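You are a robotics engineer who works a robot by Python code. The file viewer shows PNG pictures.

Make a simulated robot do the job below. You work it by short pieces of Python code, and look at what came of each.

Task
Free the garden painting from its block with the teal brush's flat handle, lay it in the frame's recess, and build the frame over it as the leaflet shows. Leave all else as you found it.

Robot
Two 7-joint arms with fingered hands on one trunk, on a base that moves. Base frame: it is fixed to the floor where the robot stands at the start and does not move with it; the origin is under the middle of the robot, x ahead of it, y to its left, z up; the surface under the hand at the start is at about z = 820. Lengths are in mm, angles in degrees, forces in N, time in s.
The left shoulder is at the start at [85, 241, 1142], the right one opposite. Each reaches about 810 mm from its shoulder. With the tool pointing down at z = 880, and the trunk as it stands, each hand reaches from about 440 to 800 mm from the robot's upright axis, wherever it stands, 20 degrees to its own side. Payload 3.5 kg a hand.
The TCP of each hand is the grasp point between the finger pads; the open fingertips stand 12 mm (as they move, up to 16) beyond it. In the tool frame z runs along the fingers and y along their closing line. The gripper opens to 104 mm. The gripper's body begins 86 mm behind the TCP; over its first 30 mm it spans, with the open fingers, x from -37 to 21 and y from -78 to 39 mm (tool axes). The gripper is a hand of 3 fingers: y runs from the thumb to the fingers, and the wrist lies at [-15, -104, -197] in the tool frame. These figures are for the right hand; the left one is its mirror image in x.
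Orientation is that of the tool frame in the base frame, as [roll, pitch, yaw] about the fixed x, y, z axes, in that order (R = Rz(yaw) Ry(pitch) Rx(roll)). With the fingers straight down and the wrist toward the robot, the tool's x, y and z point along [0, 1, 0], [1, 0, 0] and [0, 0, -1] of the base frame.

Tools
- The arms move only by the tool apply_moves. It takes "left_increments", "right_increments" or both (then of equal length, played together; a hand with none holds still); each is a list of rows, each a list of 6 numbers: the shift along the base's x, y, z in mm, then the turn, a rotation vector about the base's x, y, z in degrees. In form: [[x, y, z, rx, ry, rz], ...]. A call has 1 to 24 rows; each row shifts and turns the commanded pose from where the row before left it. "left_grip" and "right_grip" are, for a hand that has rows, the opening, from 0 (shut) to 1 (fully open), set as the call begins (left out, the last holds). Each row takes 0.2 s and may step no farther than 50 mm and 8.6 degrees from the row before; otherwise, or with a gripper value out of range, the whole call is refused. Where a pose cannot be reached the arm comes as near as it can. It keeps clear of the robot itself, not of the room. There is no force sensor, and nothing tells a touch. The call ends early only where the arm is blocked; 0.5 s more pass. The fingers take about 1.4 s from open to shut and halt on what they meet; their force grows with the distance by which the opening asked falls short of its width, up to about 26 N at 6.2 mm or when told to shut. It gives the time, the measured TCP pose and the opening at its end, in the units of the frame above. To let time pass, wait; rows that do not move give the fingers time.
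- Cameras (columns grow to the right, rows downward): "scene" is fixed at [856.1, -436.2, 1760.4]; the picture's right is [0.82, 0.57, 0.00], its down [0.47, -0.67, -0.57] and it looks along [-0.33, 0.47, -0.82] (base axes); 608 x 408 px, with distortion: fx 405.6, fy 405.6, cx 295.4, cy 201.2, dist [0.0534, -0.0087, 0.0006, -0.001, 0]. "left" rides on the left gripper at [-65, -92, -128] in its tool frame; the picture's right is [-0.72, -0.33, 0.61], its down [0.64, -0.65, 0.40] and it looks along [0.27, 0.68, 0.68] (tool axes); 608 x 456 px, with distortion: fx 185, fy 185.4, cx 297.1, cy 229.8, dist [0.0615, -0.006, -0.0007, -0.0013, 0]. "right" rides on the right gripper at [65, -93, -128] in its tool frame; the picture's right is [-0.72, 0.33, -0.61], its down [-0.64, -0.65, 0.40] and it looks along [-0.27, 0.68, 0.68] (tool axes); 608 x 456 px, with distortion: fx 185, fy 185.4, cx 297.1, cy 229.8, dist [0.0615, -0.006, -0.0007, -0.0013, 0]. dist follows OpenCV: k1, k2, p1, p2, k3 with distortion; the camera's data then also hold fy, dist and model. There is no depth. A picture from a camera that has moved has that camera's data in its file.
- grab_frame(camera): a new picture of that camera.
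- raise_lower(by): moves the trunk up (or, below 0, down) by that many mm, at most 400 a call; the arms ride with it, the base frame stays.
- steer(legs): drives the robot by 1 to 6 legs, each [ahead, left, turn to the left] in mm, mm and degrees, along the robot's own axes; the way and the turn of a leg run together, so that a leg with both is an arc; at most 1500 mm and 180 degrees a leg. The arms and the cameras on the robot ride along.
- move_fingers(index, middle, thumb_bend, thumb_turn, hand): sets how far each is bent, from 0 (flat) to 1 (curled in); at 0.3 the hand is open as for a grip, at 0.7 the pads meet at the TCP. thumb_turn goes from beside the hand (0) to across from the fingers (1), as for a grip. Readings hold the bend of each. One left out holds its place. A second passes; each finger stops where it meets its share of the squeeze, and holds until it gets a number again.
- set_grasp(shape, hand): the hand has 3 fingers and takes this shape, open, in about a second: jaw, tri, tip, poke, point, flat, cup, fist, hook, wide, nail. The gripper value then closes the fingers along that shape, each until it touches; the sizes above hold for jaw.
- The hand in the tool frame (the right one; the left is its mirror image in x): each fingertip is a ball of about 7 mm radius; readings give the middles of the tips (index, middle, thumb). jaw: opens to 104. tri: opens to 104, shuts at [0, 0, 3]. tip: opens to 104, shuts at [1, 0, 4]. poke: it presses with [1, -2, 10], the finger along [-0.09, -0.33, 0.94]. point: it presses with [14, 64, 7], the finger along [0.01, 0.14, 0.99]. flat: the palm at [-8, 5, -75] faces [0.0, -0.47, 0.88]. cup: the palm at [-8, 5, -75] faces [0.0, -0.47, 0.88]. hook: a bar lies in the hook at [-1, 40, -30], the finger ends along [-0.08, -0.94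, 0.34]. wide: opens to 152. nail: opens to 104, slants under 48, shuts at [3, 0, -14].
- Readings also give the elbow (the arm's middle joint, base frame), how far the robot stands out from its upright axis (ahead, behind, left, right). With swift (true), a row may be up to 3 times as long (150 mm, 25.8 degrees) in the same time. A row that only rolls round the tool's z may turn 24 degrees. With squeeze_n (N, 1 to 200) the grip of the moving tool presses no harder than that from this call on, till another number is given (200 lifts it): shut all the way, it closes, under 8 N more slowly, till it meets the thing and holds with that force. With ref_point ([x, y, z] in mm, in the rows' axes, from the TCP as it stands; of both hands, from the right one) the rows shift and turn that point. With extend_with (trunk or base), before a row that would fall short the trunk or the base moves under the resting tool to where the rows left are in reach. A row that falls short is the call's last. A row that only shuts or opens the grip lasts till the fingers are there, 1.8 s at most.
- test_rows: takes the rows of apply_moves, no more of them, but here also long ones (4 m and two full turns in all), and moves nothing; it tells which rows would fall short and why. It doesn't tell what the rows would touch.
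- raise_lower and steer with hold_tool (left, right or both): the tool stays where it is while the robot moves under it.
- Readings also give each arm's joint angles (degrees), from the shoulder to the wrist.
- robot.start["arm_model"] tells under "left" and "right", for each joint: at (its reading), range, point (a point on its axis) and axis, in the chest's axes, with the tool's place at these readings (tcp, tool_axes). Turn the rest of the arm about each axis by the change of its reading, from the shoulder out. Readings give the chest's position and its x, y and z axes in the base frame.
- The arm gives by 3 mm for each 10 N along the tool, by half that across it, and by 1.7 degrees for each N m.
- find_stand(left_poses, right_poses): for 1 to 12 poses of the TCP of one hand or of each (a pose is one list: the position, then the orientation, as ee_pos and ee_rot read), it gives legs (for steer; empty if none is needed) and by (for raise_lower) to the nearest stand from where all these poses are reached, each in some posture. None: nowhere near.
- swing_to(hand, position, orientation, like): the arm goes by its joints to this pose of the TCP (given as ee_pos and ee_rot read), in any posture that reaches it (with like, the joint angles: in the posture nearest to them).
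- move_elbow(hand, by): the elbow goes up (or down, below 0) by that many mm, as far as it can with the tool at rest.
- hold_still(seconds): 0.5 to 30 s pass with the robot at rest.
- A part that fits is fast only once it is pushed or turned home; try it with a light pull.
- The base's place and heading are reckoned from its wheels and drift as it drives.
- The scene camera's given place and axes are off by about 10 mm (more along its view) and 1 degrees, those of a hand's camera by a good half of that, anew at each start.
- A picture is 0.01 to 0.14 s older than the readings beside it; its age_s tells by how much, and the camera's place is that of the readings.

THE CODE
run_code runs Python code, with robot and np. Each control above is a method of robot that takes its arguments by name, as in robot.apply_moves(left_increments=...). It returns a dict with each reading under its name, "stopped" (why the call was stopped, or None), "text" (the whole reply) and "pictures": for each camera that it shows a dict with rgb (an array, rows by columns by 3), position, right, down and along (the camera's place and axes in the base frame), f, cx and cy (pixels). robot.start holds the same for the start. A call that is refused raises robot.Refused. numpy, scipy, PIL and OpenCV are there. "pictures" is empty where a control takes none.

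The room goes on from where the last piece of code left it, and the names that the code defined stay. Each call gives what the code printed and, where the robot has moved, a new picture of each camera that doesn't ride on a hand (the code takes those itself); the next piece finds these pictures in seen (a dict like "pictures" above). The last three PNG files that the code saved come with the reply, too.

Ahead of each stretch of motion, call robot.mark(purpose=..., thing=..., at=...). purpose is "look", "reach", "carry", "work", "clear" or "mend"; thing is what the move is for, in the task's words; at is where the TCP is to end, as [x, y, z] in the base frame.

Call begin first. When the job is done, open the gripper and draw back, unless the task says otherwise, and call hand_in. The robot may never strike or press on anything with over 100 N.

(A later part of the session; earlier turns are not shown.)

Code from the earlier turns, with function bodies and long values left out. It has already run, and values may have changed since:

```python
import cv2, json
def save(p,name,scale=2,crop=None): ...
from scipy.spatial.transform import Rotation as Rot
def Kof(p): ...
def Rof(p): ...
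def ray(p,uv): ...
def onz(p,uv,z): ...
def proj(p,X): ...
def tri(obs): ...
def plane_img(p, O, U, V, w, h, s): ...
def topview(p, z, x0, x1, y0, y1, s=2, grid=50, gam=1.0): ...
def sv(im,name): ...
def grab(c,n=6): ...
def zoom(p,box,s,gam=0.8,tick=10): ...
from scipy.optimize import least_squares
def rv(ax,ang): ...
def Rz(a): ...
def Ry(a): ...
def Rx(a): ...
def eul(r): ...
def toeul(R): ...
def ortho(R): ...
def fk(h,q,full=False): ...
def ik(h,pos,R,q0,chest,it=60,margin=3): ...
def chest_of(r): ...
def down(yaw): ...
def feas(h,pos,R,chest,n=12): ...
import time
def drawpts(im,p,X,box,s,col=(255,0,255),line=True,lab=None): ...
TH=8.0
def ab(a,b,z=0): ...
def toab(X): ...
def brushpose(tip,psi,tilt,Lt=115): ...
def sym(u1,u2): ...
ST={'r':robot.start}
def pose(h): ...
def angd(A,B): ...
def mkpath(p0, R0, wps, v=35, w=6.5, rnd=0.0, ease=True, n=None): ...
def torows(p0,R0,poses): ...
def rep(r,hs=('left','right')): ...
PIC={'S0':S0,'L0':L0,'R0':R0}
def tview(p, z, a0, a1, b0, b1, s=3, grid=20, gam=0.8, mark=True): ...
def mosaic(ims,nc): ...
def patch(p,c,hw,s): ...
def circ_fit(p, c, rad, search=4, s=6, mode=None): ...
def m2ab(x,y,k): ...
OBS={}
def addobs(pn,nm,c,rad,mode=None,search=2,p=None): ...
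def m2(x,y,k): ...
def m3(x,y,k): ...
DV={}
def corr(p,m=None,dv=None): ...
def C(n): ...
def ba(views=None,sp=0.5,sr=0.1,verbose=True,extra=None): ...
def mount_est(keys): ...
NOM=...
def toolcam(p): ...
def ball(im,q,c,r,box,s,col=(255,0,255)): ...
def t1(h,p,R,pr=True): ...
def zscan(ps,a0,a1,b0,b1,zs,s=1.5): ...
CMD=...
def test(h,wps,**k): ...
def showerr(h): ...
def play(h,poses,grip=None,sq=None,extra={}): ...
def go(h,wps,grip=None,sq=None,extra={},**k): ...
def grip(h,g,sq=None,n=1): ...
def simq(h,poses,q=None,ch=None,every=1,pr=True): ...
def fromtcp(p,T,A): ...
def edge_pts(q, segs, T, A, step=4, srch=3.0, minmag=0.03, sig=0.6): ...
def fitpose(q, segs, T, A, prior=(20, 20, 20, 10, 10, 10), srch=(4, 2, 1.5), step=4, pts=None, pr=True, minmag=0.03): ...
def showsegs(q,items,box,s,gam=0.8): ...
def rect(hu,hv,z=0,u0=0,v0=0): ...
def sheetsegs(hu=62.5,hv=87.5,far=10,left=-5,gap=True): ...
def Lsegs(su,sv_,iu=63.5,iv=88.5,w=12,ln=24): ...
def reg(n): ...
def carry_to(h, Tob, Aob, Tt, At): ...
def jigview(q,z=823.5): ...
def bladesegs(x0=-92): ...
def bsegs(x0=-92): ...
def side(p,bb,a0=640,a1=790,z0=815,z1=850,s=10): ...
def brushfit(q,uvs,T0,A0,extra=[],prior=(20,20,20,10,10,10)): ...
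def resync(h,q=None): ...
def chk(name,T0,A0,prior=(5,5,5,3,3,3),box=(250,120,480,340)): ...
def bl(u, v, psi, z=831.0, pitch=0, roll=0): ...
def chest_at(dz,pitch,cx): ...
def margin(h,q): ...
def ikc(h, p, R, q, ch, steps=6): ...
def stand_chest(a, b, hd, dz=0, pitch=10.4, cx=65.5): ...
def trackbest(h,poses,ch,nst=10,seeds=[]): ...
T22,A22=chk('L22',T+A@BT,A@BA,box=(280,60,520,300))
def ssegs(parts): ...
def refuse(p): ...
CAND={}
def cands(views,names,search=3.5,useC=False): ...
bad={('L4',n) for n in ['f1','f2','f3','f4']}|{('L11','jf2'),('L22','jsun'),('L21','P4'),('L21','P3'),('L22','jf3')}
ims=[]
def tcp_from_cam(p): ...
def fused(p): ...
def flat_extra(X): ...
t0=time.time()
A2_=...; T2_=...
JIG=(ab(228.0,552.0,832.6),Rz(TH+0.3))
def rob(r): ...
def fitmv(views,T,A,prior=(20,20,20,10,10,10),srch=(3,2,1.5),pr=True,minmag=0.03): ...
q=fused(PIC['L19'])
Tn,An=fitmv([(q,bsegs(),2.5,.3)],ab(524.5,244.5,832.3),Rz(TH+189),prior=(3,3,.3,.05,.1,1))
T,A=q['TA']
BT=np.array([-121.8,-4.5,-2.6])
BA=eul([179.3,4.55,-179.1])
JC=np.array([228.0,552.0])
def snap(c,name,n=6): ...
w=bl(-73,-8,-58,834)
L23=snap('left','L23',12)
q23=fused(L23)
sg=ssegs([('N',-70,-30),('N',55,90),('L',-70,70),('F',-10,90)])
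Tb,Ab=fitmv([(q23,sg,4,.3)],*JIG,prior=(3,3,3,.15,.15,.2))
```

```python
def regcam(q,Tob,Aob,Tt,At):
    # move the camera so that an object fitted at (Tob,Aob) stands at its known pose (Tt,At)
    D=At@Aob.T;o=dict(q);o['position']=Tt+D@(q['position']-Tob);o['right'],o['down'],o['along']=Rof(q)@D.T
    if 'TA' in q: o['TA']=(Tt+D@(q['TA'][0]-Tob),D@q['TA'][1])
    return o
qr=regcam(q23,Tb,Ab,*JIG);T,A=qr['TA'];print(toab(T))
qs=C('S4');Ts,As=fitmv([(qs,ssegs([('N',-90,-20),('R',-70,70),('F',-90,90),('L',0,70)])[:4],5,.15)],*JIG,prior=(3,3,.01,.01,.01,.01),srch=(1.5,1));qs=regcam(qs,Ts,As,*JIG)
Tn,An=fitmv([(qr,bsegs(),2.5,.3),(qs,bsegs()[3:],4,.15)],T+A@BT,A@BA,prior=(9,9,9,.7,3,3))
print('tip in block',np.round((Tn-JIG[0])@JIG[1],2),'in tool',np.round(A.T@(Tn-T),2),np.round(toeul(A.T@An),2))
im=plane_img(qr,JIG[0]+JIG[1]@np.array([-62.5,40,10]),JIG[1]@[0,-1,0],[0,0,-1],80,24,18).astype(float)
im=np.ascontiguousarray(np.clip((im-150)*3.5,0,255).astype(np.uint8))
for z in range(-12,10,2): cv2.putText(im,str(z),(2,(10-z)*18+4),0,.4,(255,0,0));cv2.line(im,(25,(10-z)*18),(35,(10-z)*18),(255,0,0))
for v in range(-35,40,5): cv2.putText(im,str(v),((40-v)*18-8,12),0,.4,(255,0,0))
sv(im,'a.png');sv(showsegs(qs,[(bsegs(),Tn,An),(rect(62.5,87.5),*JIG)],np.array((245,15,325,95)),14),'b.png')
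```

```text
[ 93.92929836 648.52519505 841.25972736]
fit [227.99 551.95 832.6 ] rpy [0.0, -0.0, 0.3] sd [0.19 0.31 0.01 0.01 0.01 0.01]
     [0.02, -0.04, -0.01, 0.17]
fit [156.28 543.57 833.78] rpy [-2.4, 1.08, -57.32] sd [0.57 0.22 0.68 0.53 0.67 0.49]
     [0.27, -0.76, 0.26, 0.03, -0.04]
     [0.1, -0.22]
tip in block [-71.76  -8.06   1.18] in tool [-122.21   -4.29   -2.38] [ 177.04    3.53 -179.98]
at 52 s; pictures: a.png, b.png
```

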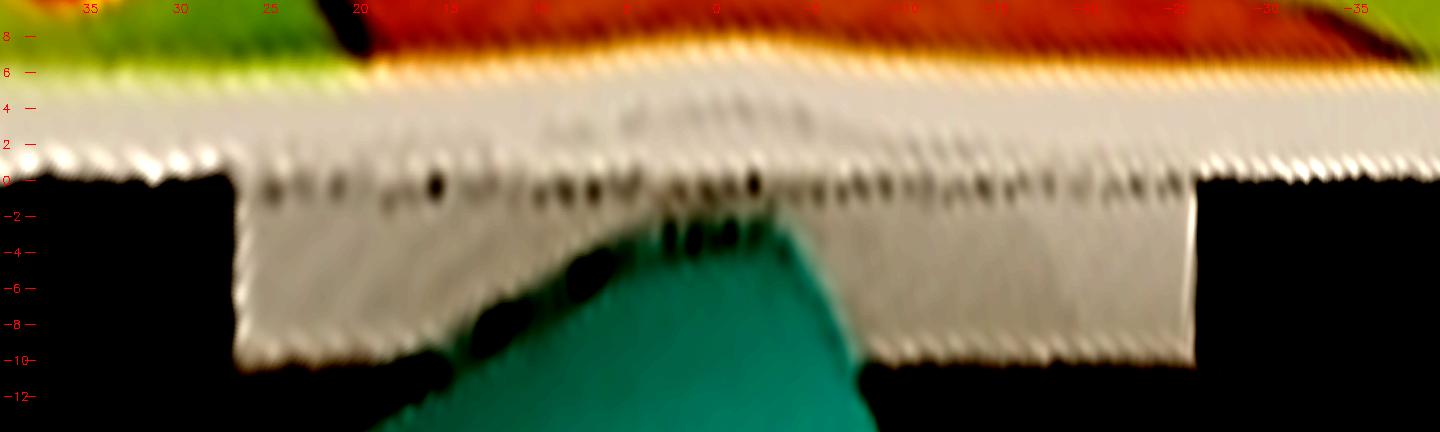

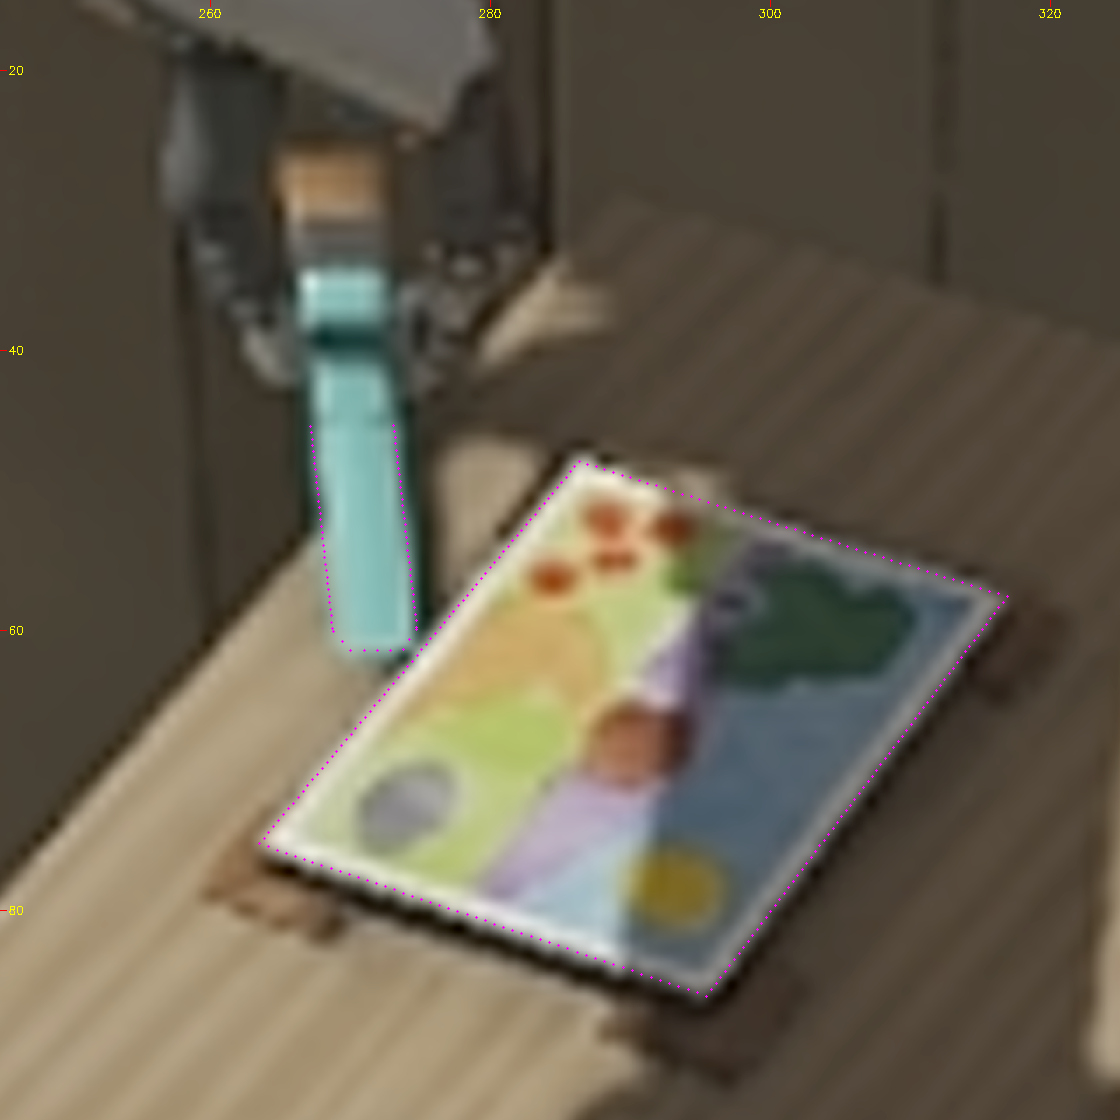

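```python
robot.mark(purpose='work',thing='garden painting',at=bl(-45,-22,-55,833)[0].round().tolist())
p,R=CMD['left']
r=play('left',[(p+ab(2,-0.3,0.7),R),(p+ab(5,-1.5,0.7),R),(p+ab(8,-4,0.7),R),(p+ab(11,-7.5,0.7),R)])
def look(name,box=(340,100,520,260),s=8):
    p=snap('left',name,8);q=fused(p);T,A=q['TA']
    Tn,An=fitmv([(q,[((-45,10.9,0),(-92,11,0)),((-45,-10.9,0),(-92,-11,0))],2.5,.3)],T+A@BT,A@BA,prior=(.5,.5,.3,.3,.2,3),pr=False)
    print('blade uv',np.round(proj(q,np.array([[-45,0,0],[-90,0,0]])@An.T+Tn),2).tolist(),'tip (block axes)',np.round((Tn-JIG[0])@JIG[1],1))
    sv(showsegs(q,[(bsegs(),T+A@BT,A@BA)],np.array(box),s,1.2),'a.png');return q
q=look('L24')
```

```text
t 53.0 stopped None base [-1.9, -2.5, 0.1] chest [65.1, 0.2, 1145.8]
  left [12.7, 650.1, 840.8] [179.4, -4.6, 130.7] w 15.8 q [65.6, 146.8, -124.9, 108.7, 48.9, 9.7, 45.6] elb [-117.9, 425.7, 1266.2]
  ab [103.1 642.  840.8] err [-0.6  1.  -1. ] [-0.04  0.18 -0.24]
blade uv [[370.91, 204.12], [329.66, 240.05]] tip (block axes) [-62.9 -15.2   1.3]
at 53 s; pictures: scene, a.png
```

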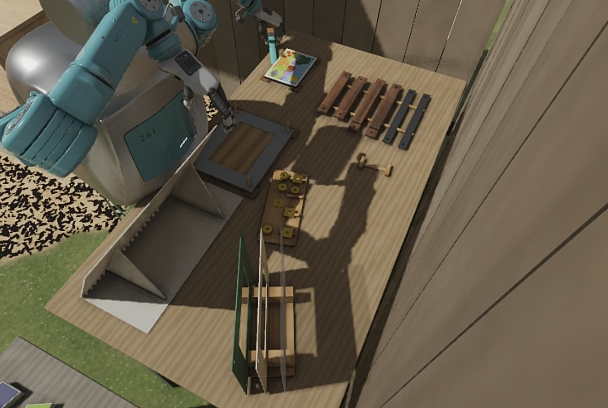

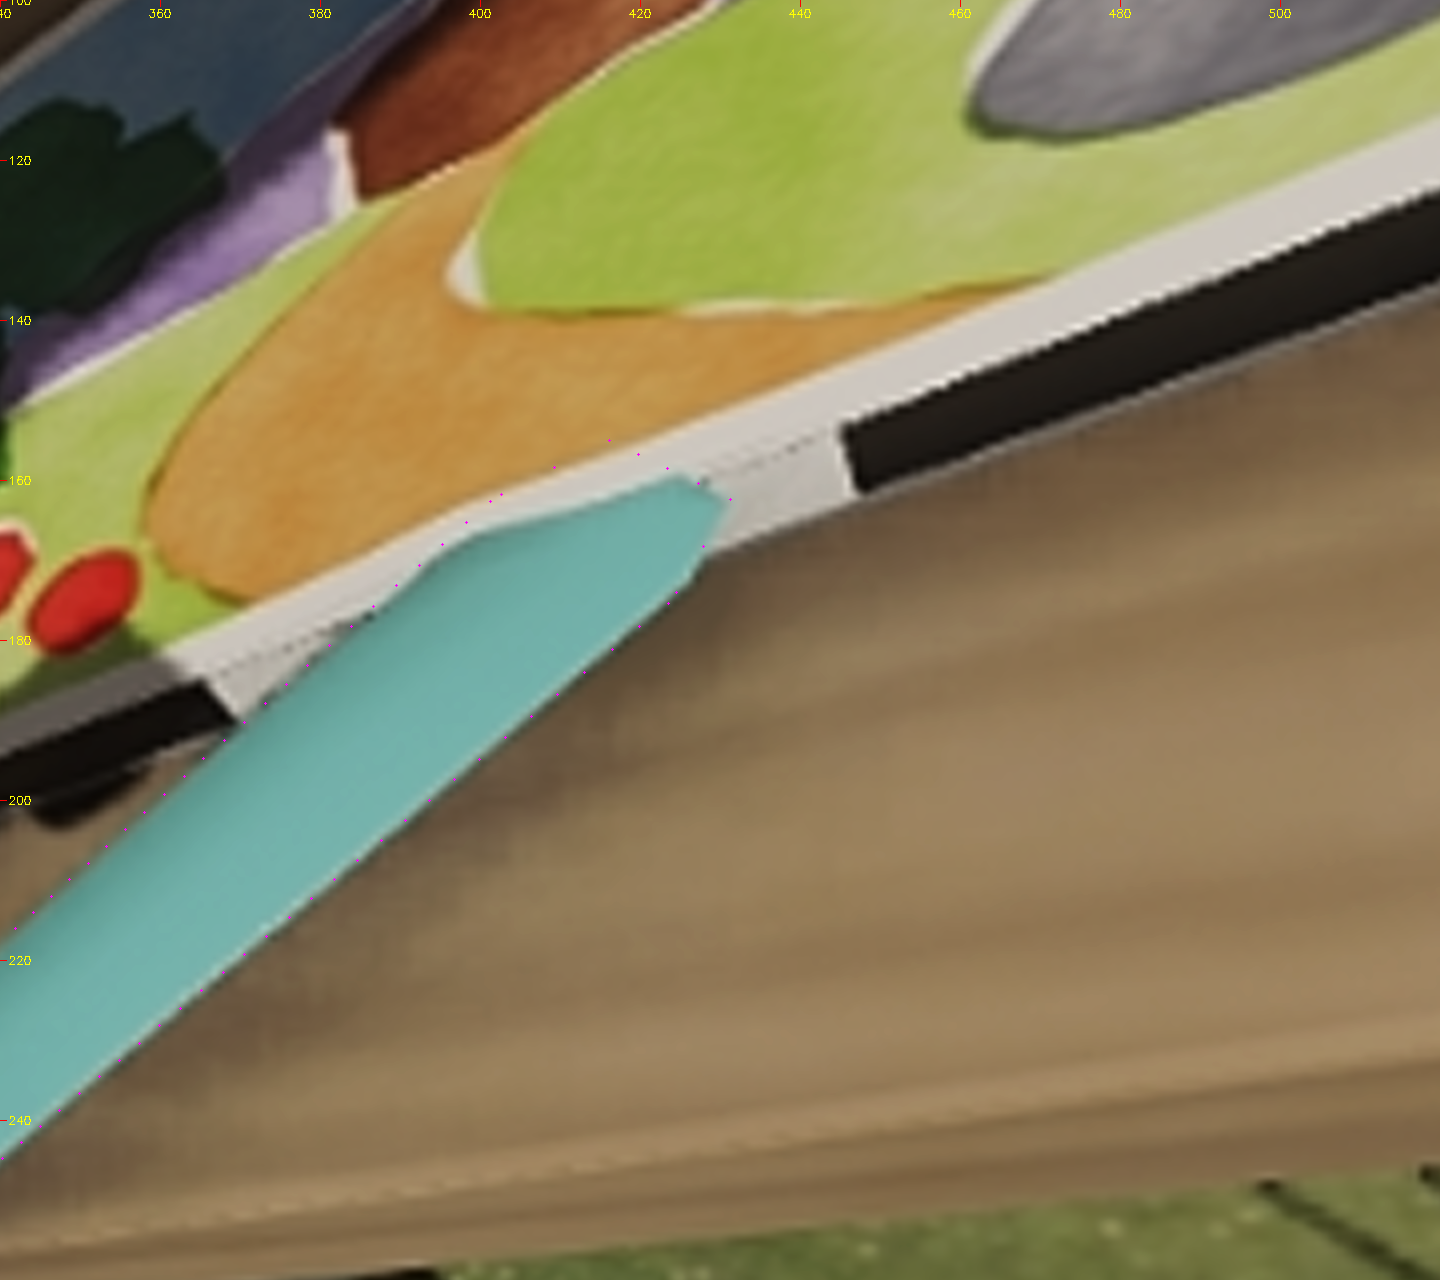

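```python
ZB=834.3
print(np.round(toab(CMD['left'][0]+CMD['left'][1]@BT)-[*JC,0],2))
r=go('left',[bl(-44,-36,-57,ZB),bl(-42,0,-56,ZB)],v=7,w=2,rnd=1.0)
q=look('L25',(300,80,540,280),6)
```

```text
[-62.  -15.5 834.7]
t 55.6 stopped None base [-1.9, -2.5, 0.1] chest [65.3, 0.2, 1145.0]
  left [25.9, 661.6, 841.1] [179.4, -4.7, 132.7] w 14.4 q [53.8, 138.5, -124.3, 107.6, 81.2, 18.1, 24.2] elb [-70.4, 457.0, 1284.6]
  ab [117.7 651.6 841.1] err [-2.3 -2.7 -0.3] [ 0.03  0.23 -0.24]
blade uv [[370.29, 203.5], [329.0, 239.17]] tip (block axes) [-43.8  -2.    1.5]
at 56 s; pictures: scene, a.png
```

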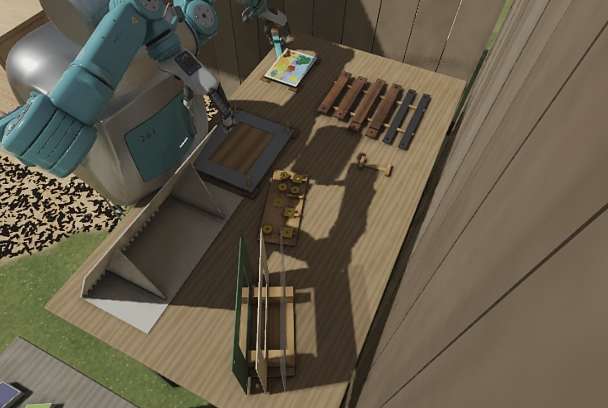

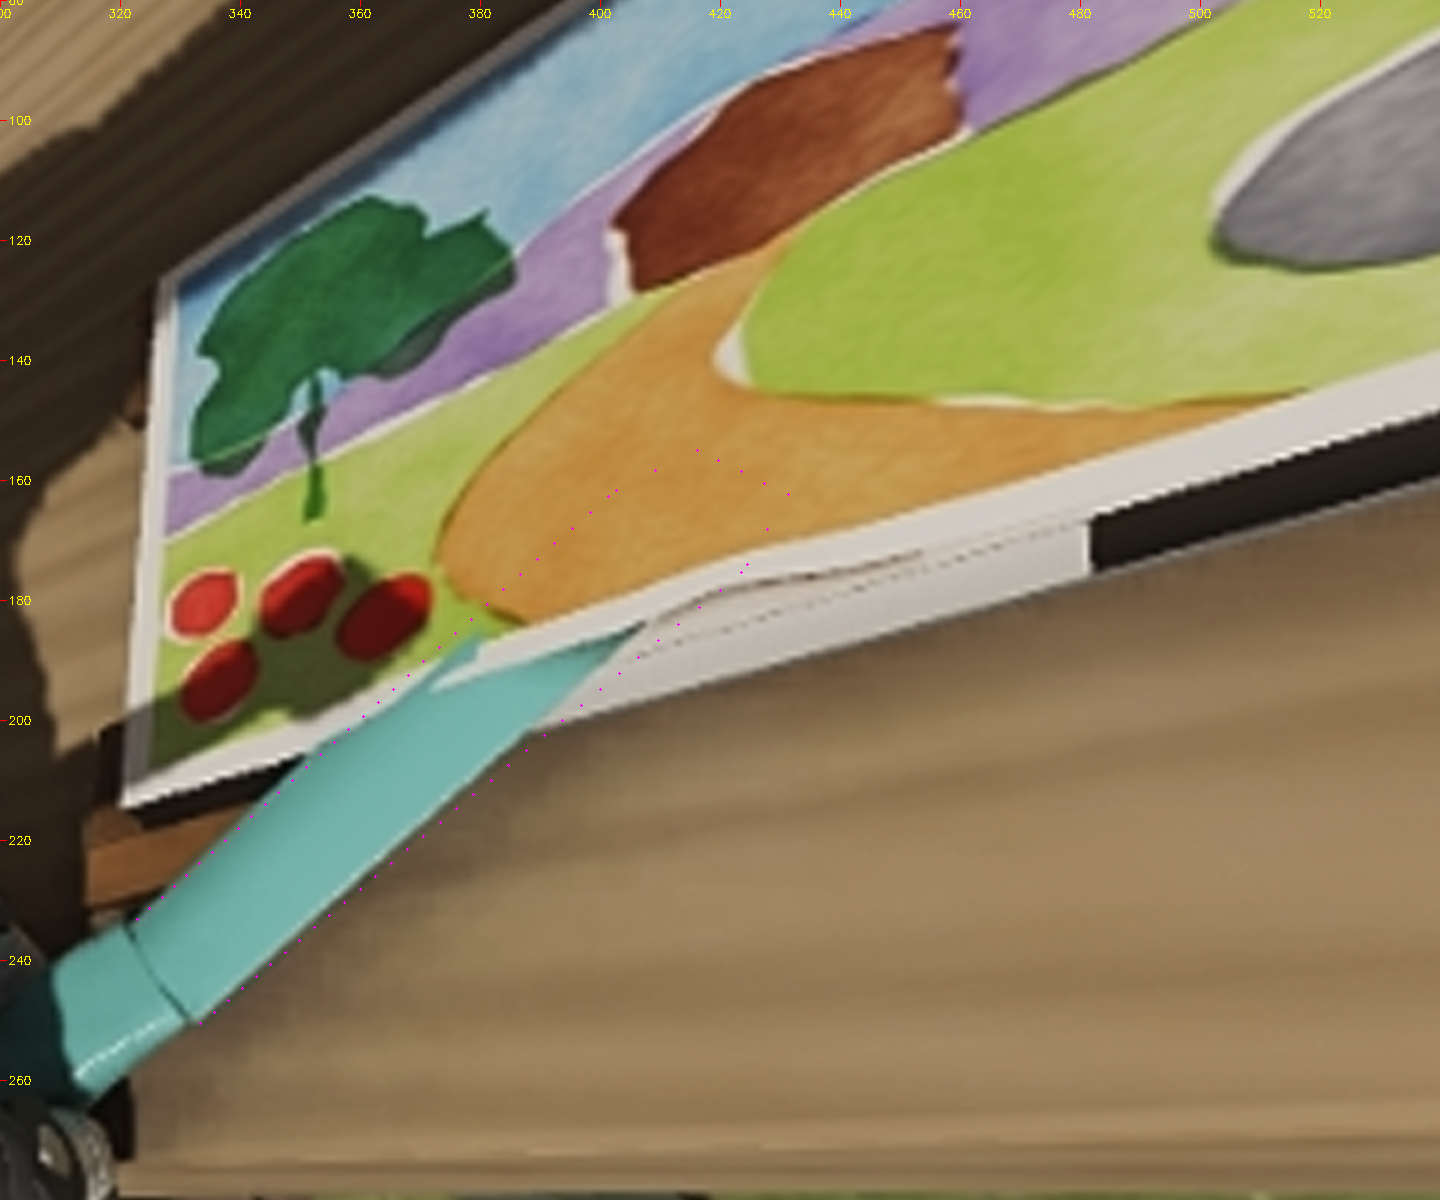

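```python
def bladefit(pn,sn,sgs,x0=-45,x1=-92,scene=True):
    q=fused(PIC[pn]);Tb,Ab=fitmv([(q,sgs,4,.3)],*JIG,prior=(2,2,2,.1,.1,.15));qr=regcam(q,Tb,Ab,*JIG);T,A=qr['TA']
    bs=[((x0,10.9,0),(x1,11,0)),((x0,-10.9,0),(x1,-11,0))]
    views=[(qr,bs,2.5,.3)]+([(regcam(C(sn),Ts,As,*JIG),bs,4,.15)] if scene else [])
    # pivot about the pinch
    c=np.array([-122.,0,0]);sh=lambda S:[(np.array(a)-c,np.array(b)-c) for a,b in S]
    Tp,An=fitmv([(v[0],sh(v[1]),v[2],v[3]) for v in views],T+A@(BT+BA@c),A@BA,prior=(.7,.7,.7,3,3,3),srch=(4,2,1.5));Tn=Tp-An@c
    print('tip',np.round((Tn-JIG[0])@JIG[1],2),'x=-40',np.round((Tn+An@[-40,0,0]-JIG[0])@JIG[1],2),'rpy',np.round(toeul(JIG[1].T@An),2),'in tool',np.round(A.T@(Tn-T),2),np.round(toeul(A.T@An),2))
    return qr,Tn,An
S5=snap('scene','S5',16)
sg=ssegs([('N',-70,-30),('N',70,90),('L',-70,70),('F',10,90)])
bladefit('L23','S4',sg,-10)
qr,Tn,An=bladefit('L25','S5',sg)
sv(zoom(PIC['L25'],(330,160,470,230),11,1.2),'a.png')
sv(showsegs(regcam(C('S5'),Ts,As,*JIG),[(bsegs(),Tn,An),(rect(62.5,87.5),*JIG)],np.array((245,15,325,95)),14),'b.png')
sv(tview(qr,832.6,140,220,510,650,10,10),'c.png')
```

```text
fit [226.73 552.49 832.32] rpy [0.01, -0.02, 0.3] sd [0.56 0.39 0.48 0.09 0.09 0.11]
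     [0.03, 0.02, -0.21, 0.14, -0.0, 0.04, 0.25, -0.31]
fit [ 91.49 647.4  833.98] rpy [-2.61, -0.48, -58.42] sd [0.51 0.63 0.54 0.53 0.54 0.36]
     [-0.01, 0.01]
     [0.18, -0.18]
tip [-72.66  -8.14   2.39] x=-40 [-93.43  26.04   2.06] rpy [ -2.61  -0.48 -58.72] in tool [-121.7    -5.14   -3.61] [ 176.9     5.08 -178.89]
fit [226.96 551.86 832.38] rpy [0.01, -0.02, 0.28] sd [0.4  0.35 0.43 0.09 0.09 0.1 ]
     [-0.07, 0.01, -0.12, 0.09, 0.11, 0.49, 0.22, -0.51]
fit [117.04 651.03 834.33] rpy [-1.68, 0.02, -54.82] sd [0.56 0.63 0.58 0.92 0.81 0.66]
     [0.02, -0.0]
     [0.21, -0.1]
tip [-40.68  -0.48   1.67] x=-40 [-63.55  32.34   1.69] rpy [-1.680e+00  2.000e-02 -5.512e+01] in tool [-121.81   -1.7    -2.62] [177.7    4.64 179.48]
at 56 s; pictures: a.png, b.png, c.png
```

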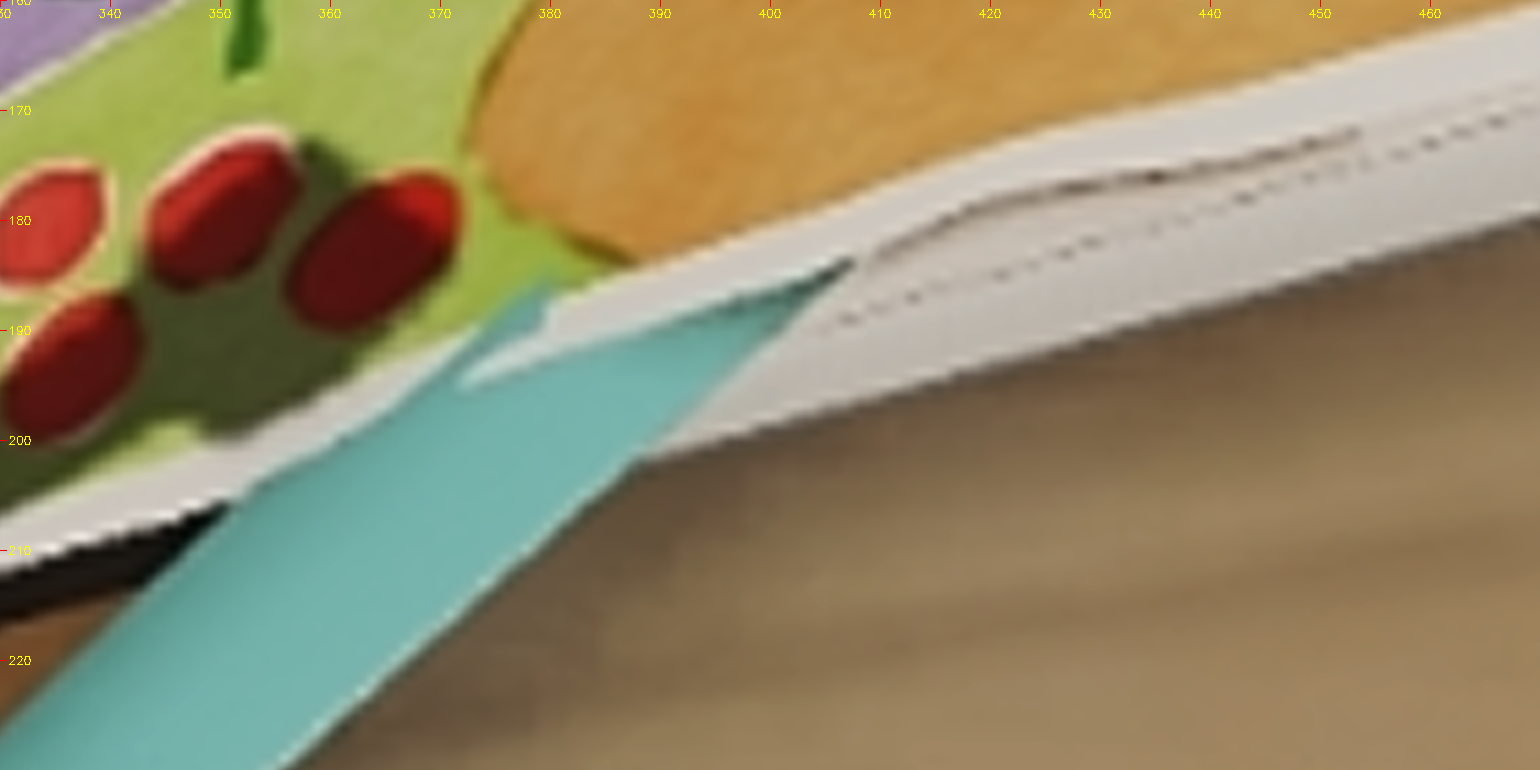

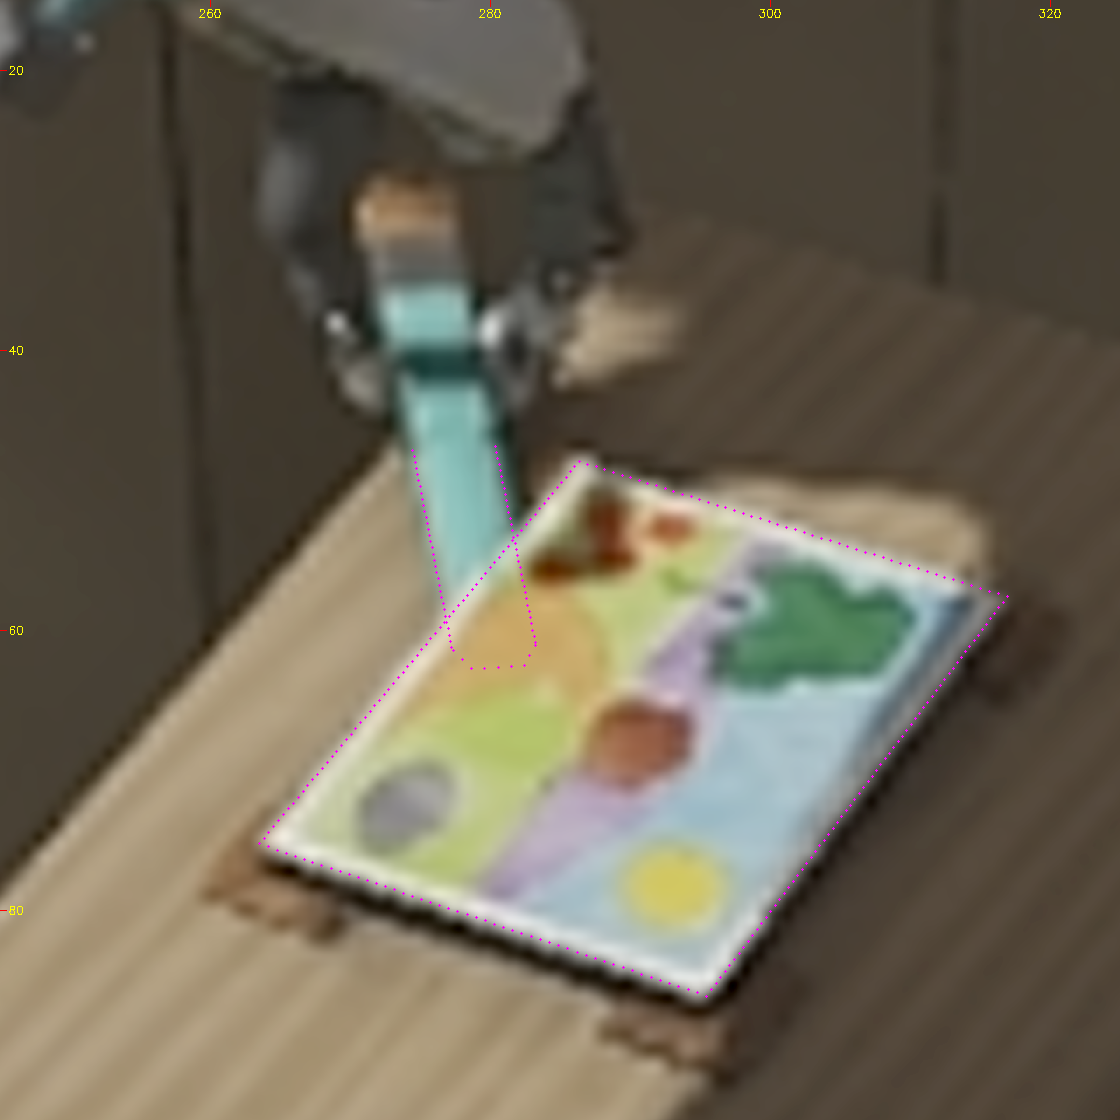

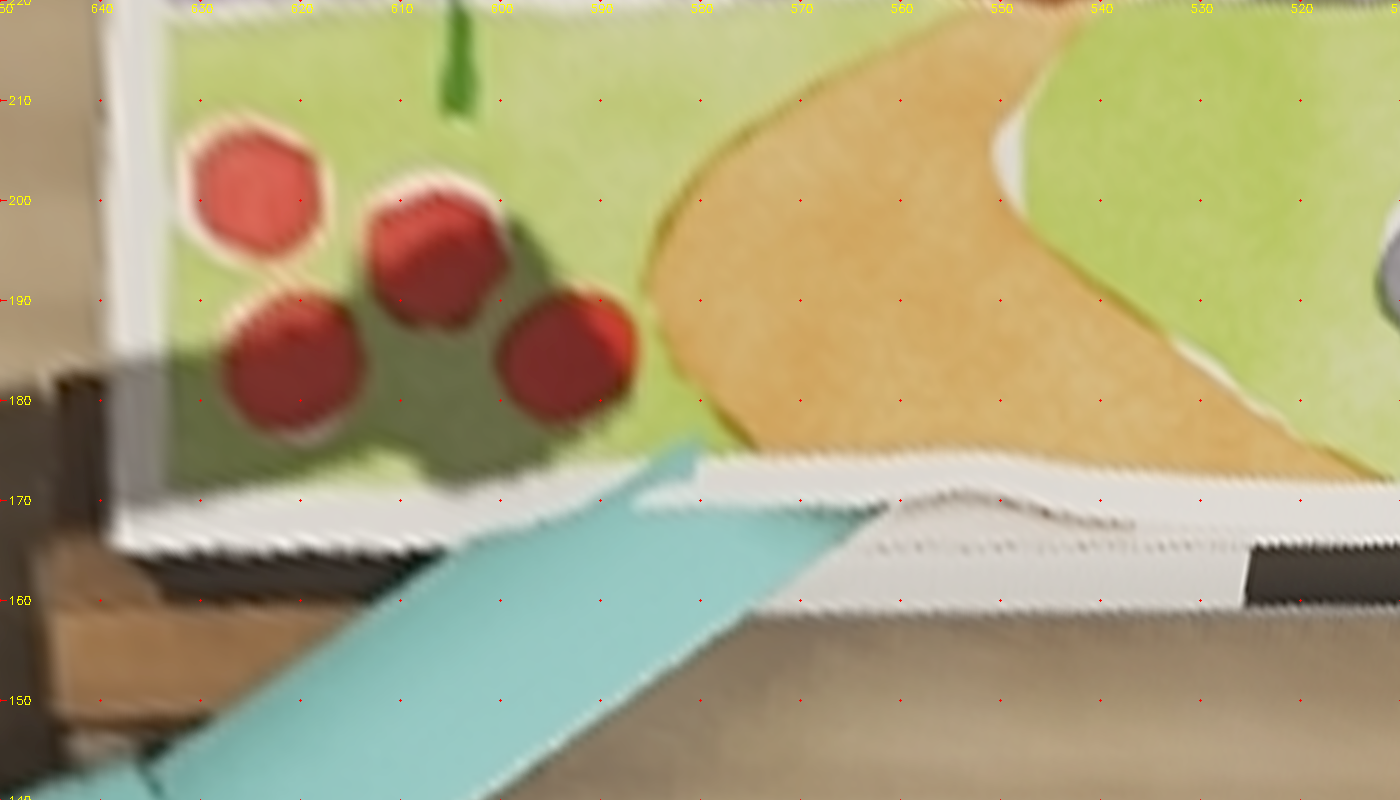

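```python
def inhand(pn,ref='L22',box=(300,215,362,268)):
    # image shift of the brush's front against a reference picture (teal mask edges)
    o=[]
    for k in (pn,ref):
        q=toolcam(PIC[k]);X,U_,N,I=edge_pts(q,[((-70,-10.9,0),(-92,-11,0)),((-70,10.9,0),(-92,11,0))],BT,BA,2,4.5)
        e=((U_-proj(q,X@BA.T+BT))*N).sum(1);o.append([np.median(e[I==i]) for i in (0,1)])
    print(pn,'edge shift px (near, far; + = up-left... )',np.round(np.array(o[0])-o[1],2))
for k in ['L21','L23','L24','L25']: inhand(k)
p,R=CMD['left']
r=play('left',[(p+ab(0,0,-1.3),R)]*2)
q=look('L26',(330,160,470,260),11);inhand('L26');print(r['left_fingertips'])
Tb,Ab=fitmv([(q,sg,4,.3)],*JIG,prior=(2,2,2,.1,.1,.15));print(toab(regcam(q,Tb,Ab,*JIG)['TA'][0]),toab(qr['TA'][0]))
```

```text
L21 edge shift px (near, far; + = up-left... ) [-0.41  0.01]
L23 edge shift px (near, far; + = up-left... ) [ 0.02 -0.03]
L24 edge shift px (near, far; + = up-left... ) [-0.06 -0.01]
L25 edge shift px (near, far; + = up-left... ) [0.75 0.75]
t 56.1 stopped None base [-1.9, -2.5, 0.1] chest [65.4, 0.2, 1145.1]
  left [25.9, 663.3, 840.7] [179.4, -4.7, 132.7] w 14.4 q [54.1, 138.5, -124.4, 107.6, 81.5, 17.9, 23.8] elb [-72.5, 455.6, 1283.2]
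  ab [118.  653.2 840.7] err [-2.1 -1.   0.6] [ 0.03  0.23 -0.24]
blade uv [[370.22, 203.42], [328.9, 239.03]] tip (block axes) [-43.5  -0.9   1.1]
L26 edge shift px (near, far; + = up-left... ) [0.96 0.94]
[[-6.4, 13.4, 4.8], [11.4, 13.3, 3.6], [-0.5, -17.6, 2.8]]
fit [227.11 552.73 832.75] rpy [0.01, -0.01, 0.27] sd [0.41 0.35 0.44 0.09 0.09 0.11]
     [-0.04, -0.07, -0.15, 0.09, 0.08, 0.72, 0.29, -0.49]
[119.56958962 652.45548227 840.81329955] [119.50178579 652.26795854 841.60541748]
at 56 s; pictures: scene, a.png
```

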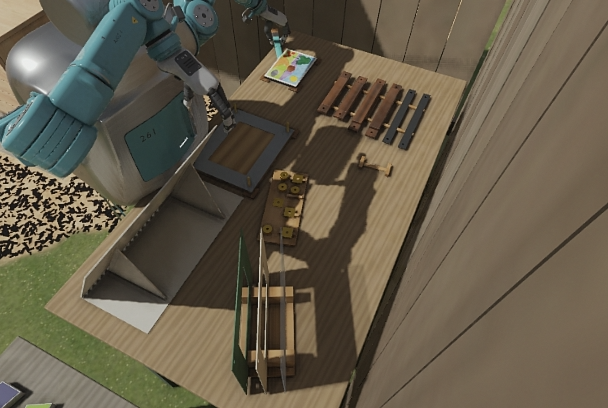

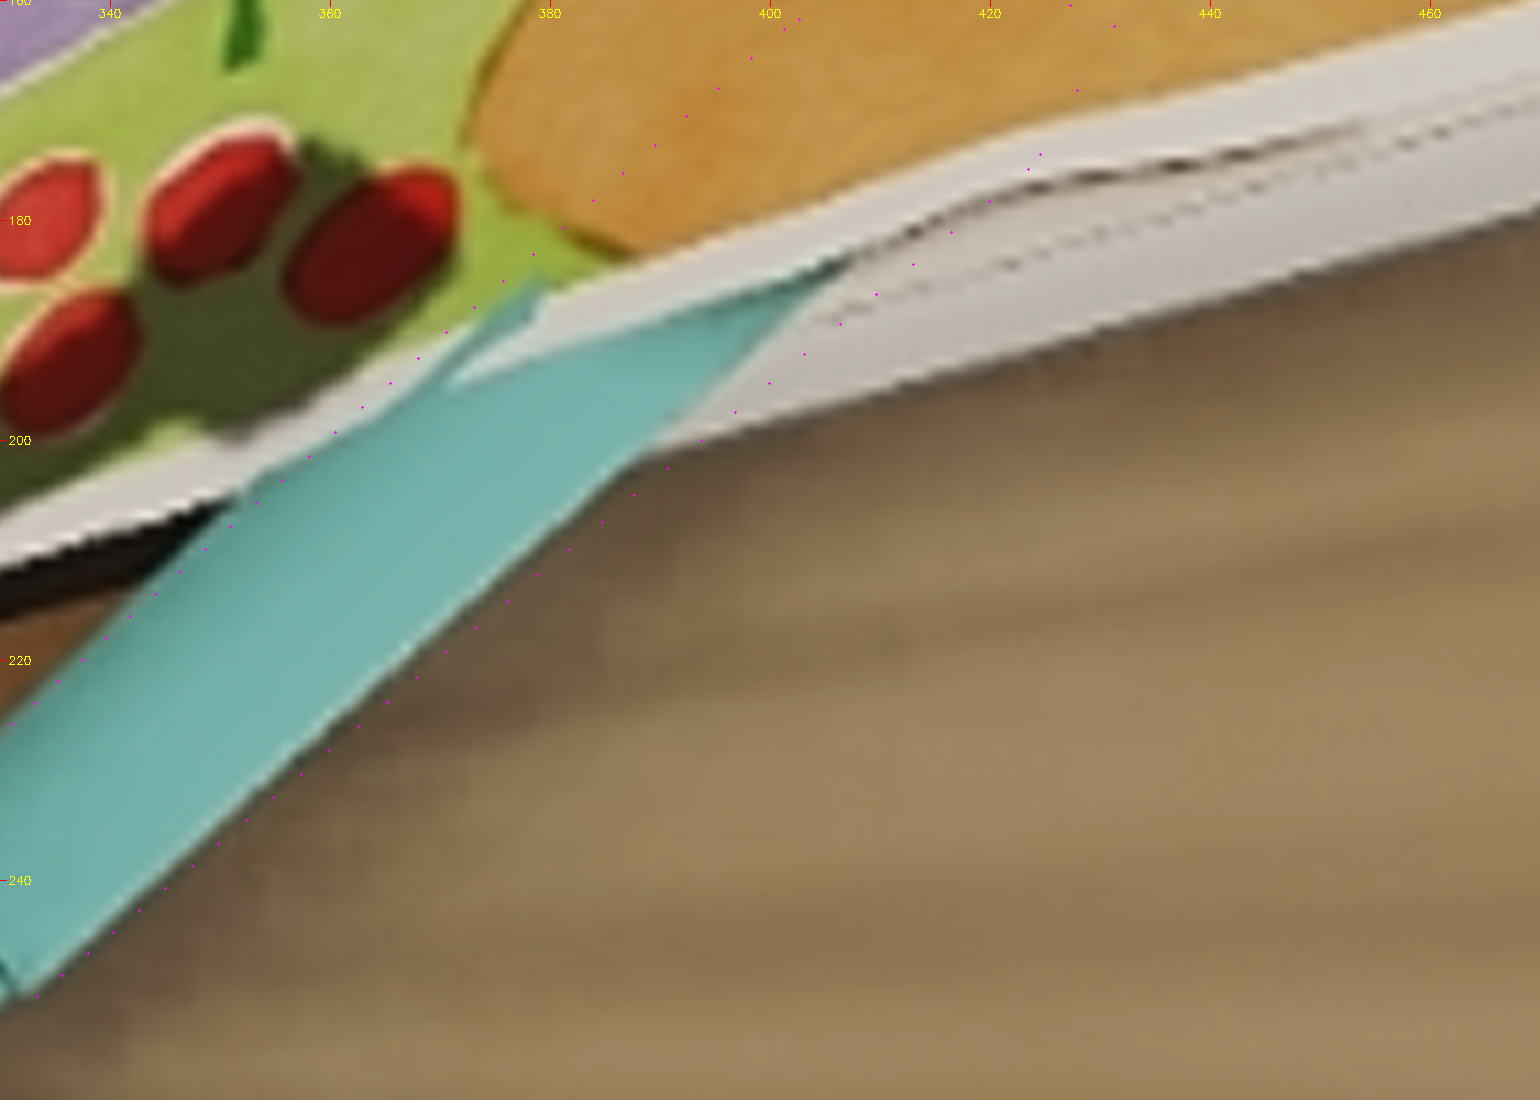

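```python
ZB=832.0;PB=2.0
def cutp(u,v,psi,dz=0): return bl(u,v,psi,ZB+dz,PB)
r=go('left',[cutp(-43,6,-56),cutp(-44,54,-55),cutp(-32,64,-57),cutp(-10,64,-58)],v=7,w=2,rnd=1.5)
q=look('L27',(280,60,560,290),5.5);inhand('L27');print(r['left_fingertips'])
```

```text
t 59.8 stopped None base [-1.9, -2.5, 0.1] chest [65.3, 0.2, 1145.2]
  left [54.8, 736.7, 843.9] [179.3, -6.6, 130.8] w 14.4 q [42.0, 126.0, -118.1, 92.0, 75.2, 24.8, 41.8] elb [-6.2, 500.5, 1268.5]
  ab [156.8 721.9 843.9] err [1.  1.7 0.6] [-0.01  0.12 -0.15]
blade uv [[372.06, 205.17], [330.97, 242.18]] tip (block axes) [-9.6 64.5 -0.4]
L27 edge shift px (near, far; + = up-left... ) [-2.08 -1.41]
[[-5.7, 13.2, 4.5], [10.9, 14.4, 4.9], [0.9, -18.8, 2.4]]
at 60 s; pictures: scene, a.png
```

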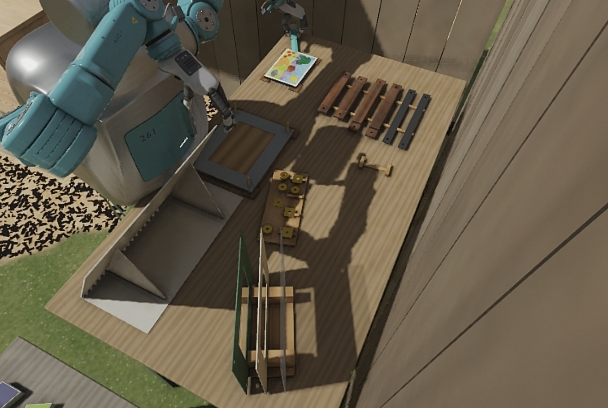

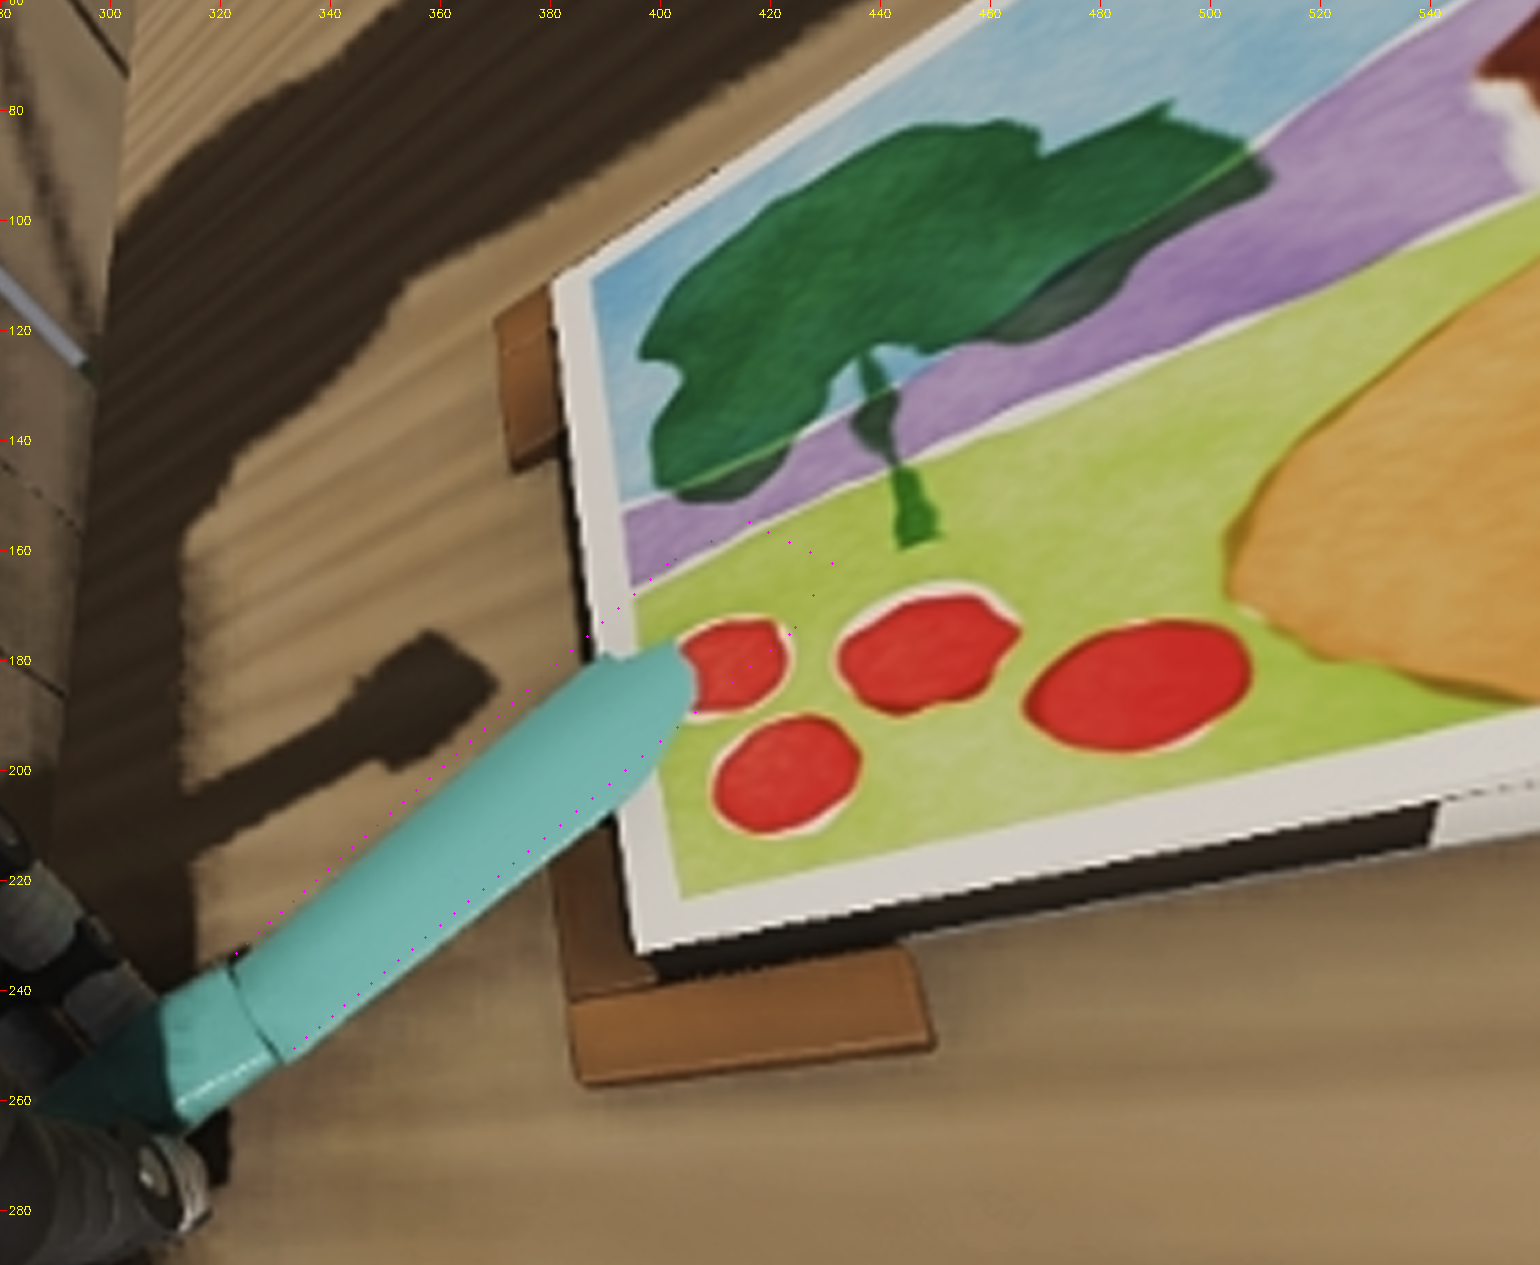

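```python
save(PIC['L27'],'a.png',2.4)
S6=snap('scene','S6',16)
sg=ssegs([('N',0,90),('L',-70,-50),('L',0,70),('F',50,90)])
qr,Tn,An=bladefit('L27','S6',sg,-40)
ims=[]
for k,qq in [('L23',regcam(q23,*fitmv([(q23,ssegs([('N',-70,-30),('N',55,90),('L',-70,70),('F',-10,90)]),4,.3)],*JIG,prior=(3,3,3,.15,.15,.2),pr=False),*JIG)),('L27',qr)]:
    im=plane_img(qq,JIG[0]+JIG[1]@np.array([-62.5,95,10]),JIG[1]@[0,-1,0],[0,0,-1],110,24,14);ims.append(im)
sv(np.vstack(ims+[np.pad(tview(qr,832.6,150,260,590,700,7,10),((0,0),(0,1540-770),(0,0)))]),'b.png')
sv(showsegs(regcam(C('S6'),Ts,As,*JIG),[(bsegs(),Tn,An),(rect(62.5,87.5),*JIG)],np.array((250,10,330,90)),14),'c.png')
```

```text
fit [229.15 553.03 832.26] rpy [-0.01, 0.02, 0.19] sd [0.23 0.15 0.42 0.1  0.1  0.1 ]
     [0.01, 0.11, -0.2, 0.09, -0.02, 0.66, 0.17, -0.76]
fit [152.11 718.79 836.77] rpy [-0.61, 2.63, -59.54] sd [0.52 0.65 0.57 0.74 0.68 0.49]
     [0.02, 0.01]
     [0.07, -0.09]
tip [-13.78  61.81  -1.44] x=-40 [-33.86  96.36   0.4 ] rpy [ -0.61   2.63 -59.84] in tool [-121.79   -8.25   -1.12] [ 178.94    3.98 -177.56]
at 60 s; pictures: a.png, b.png, c.png
```

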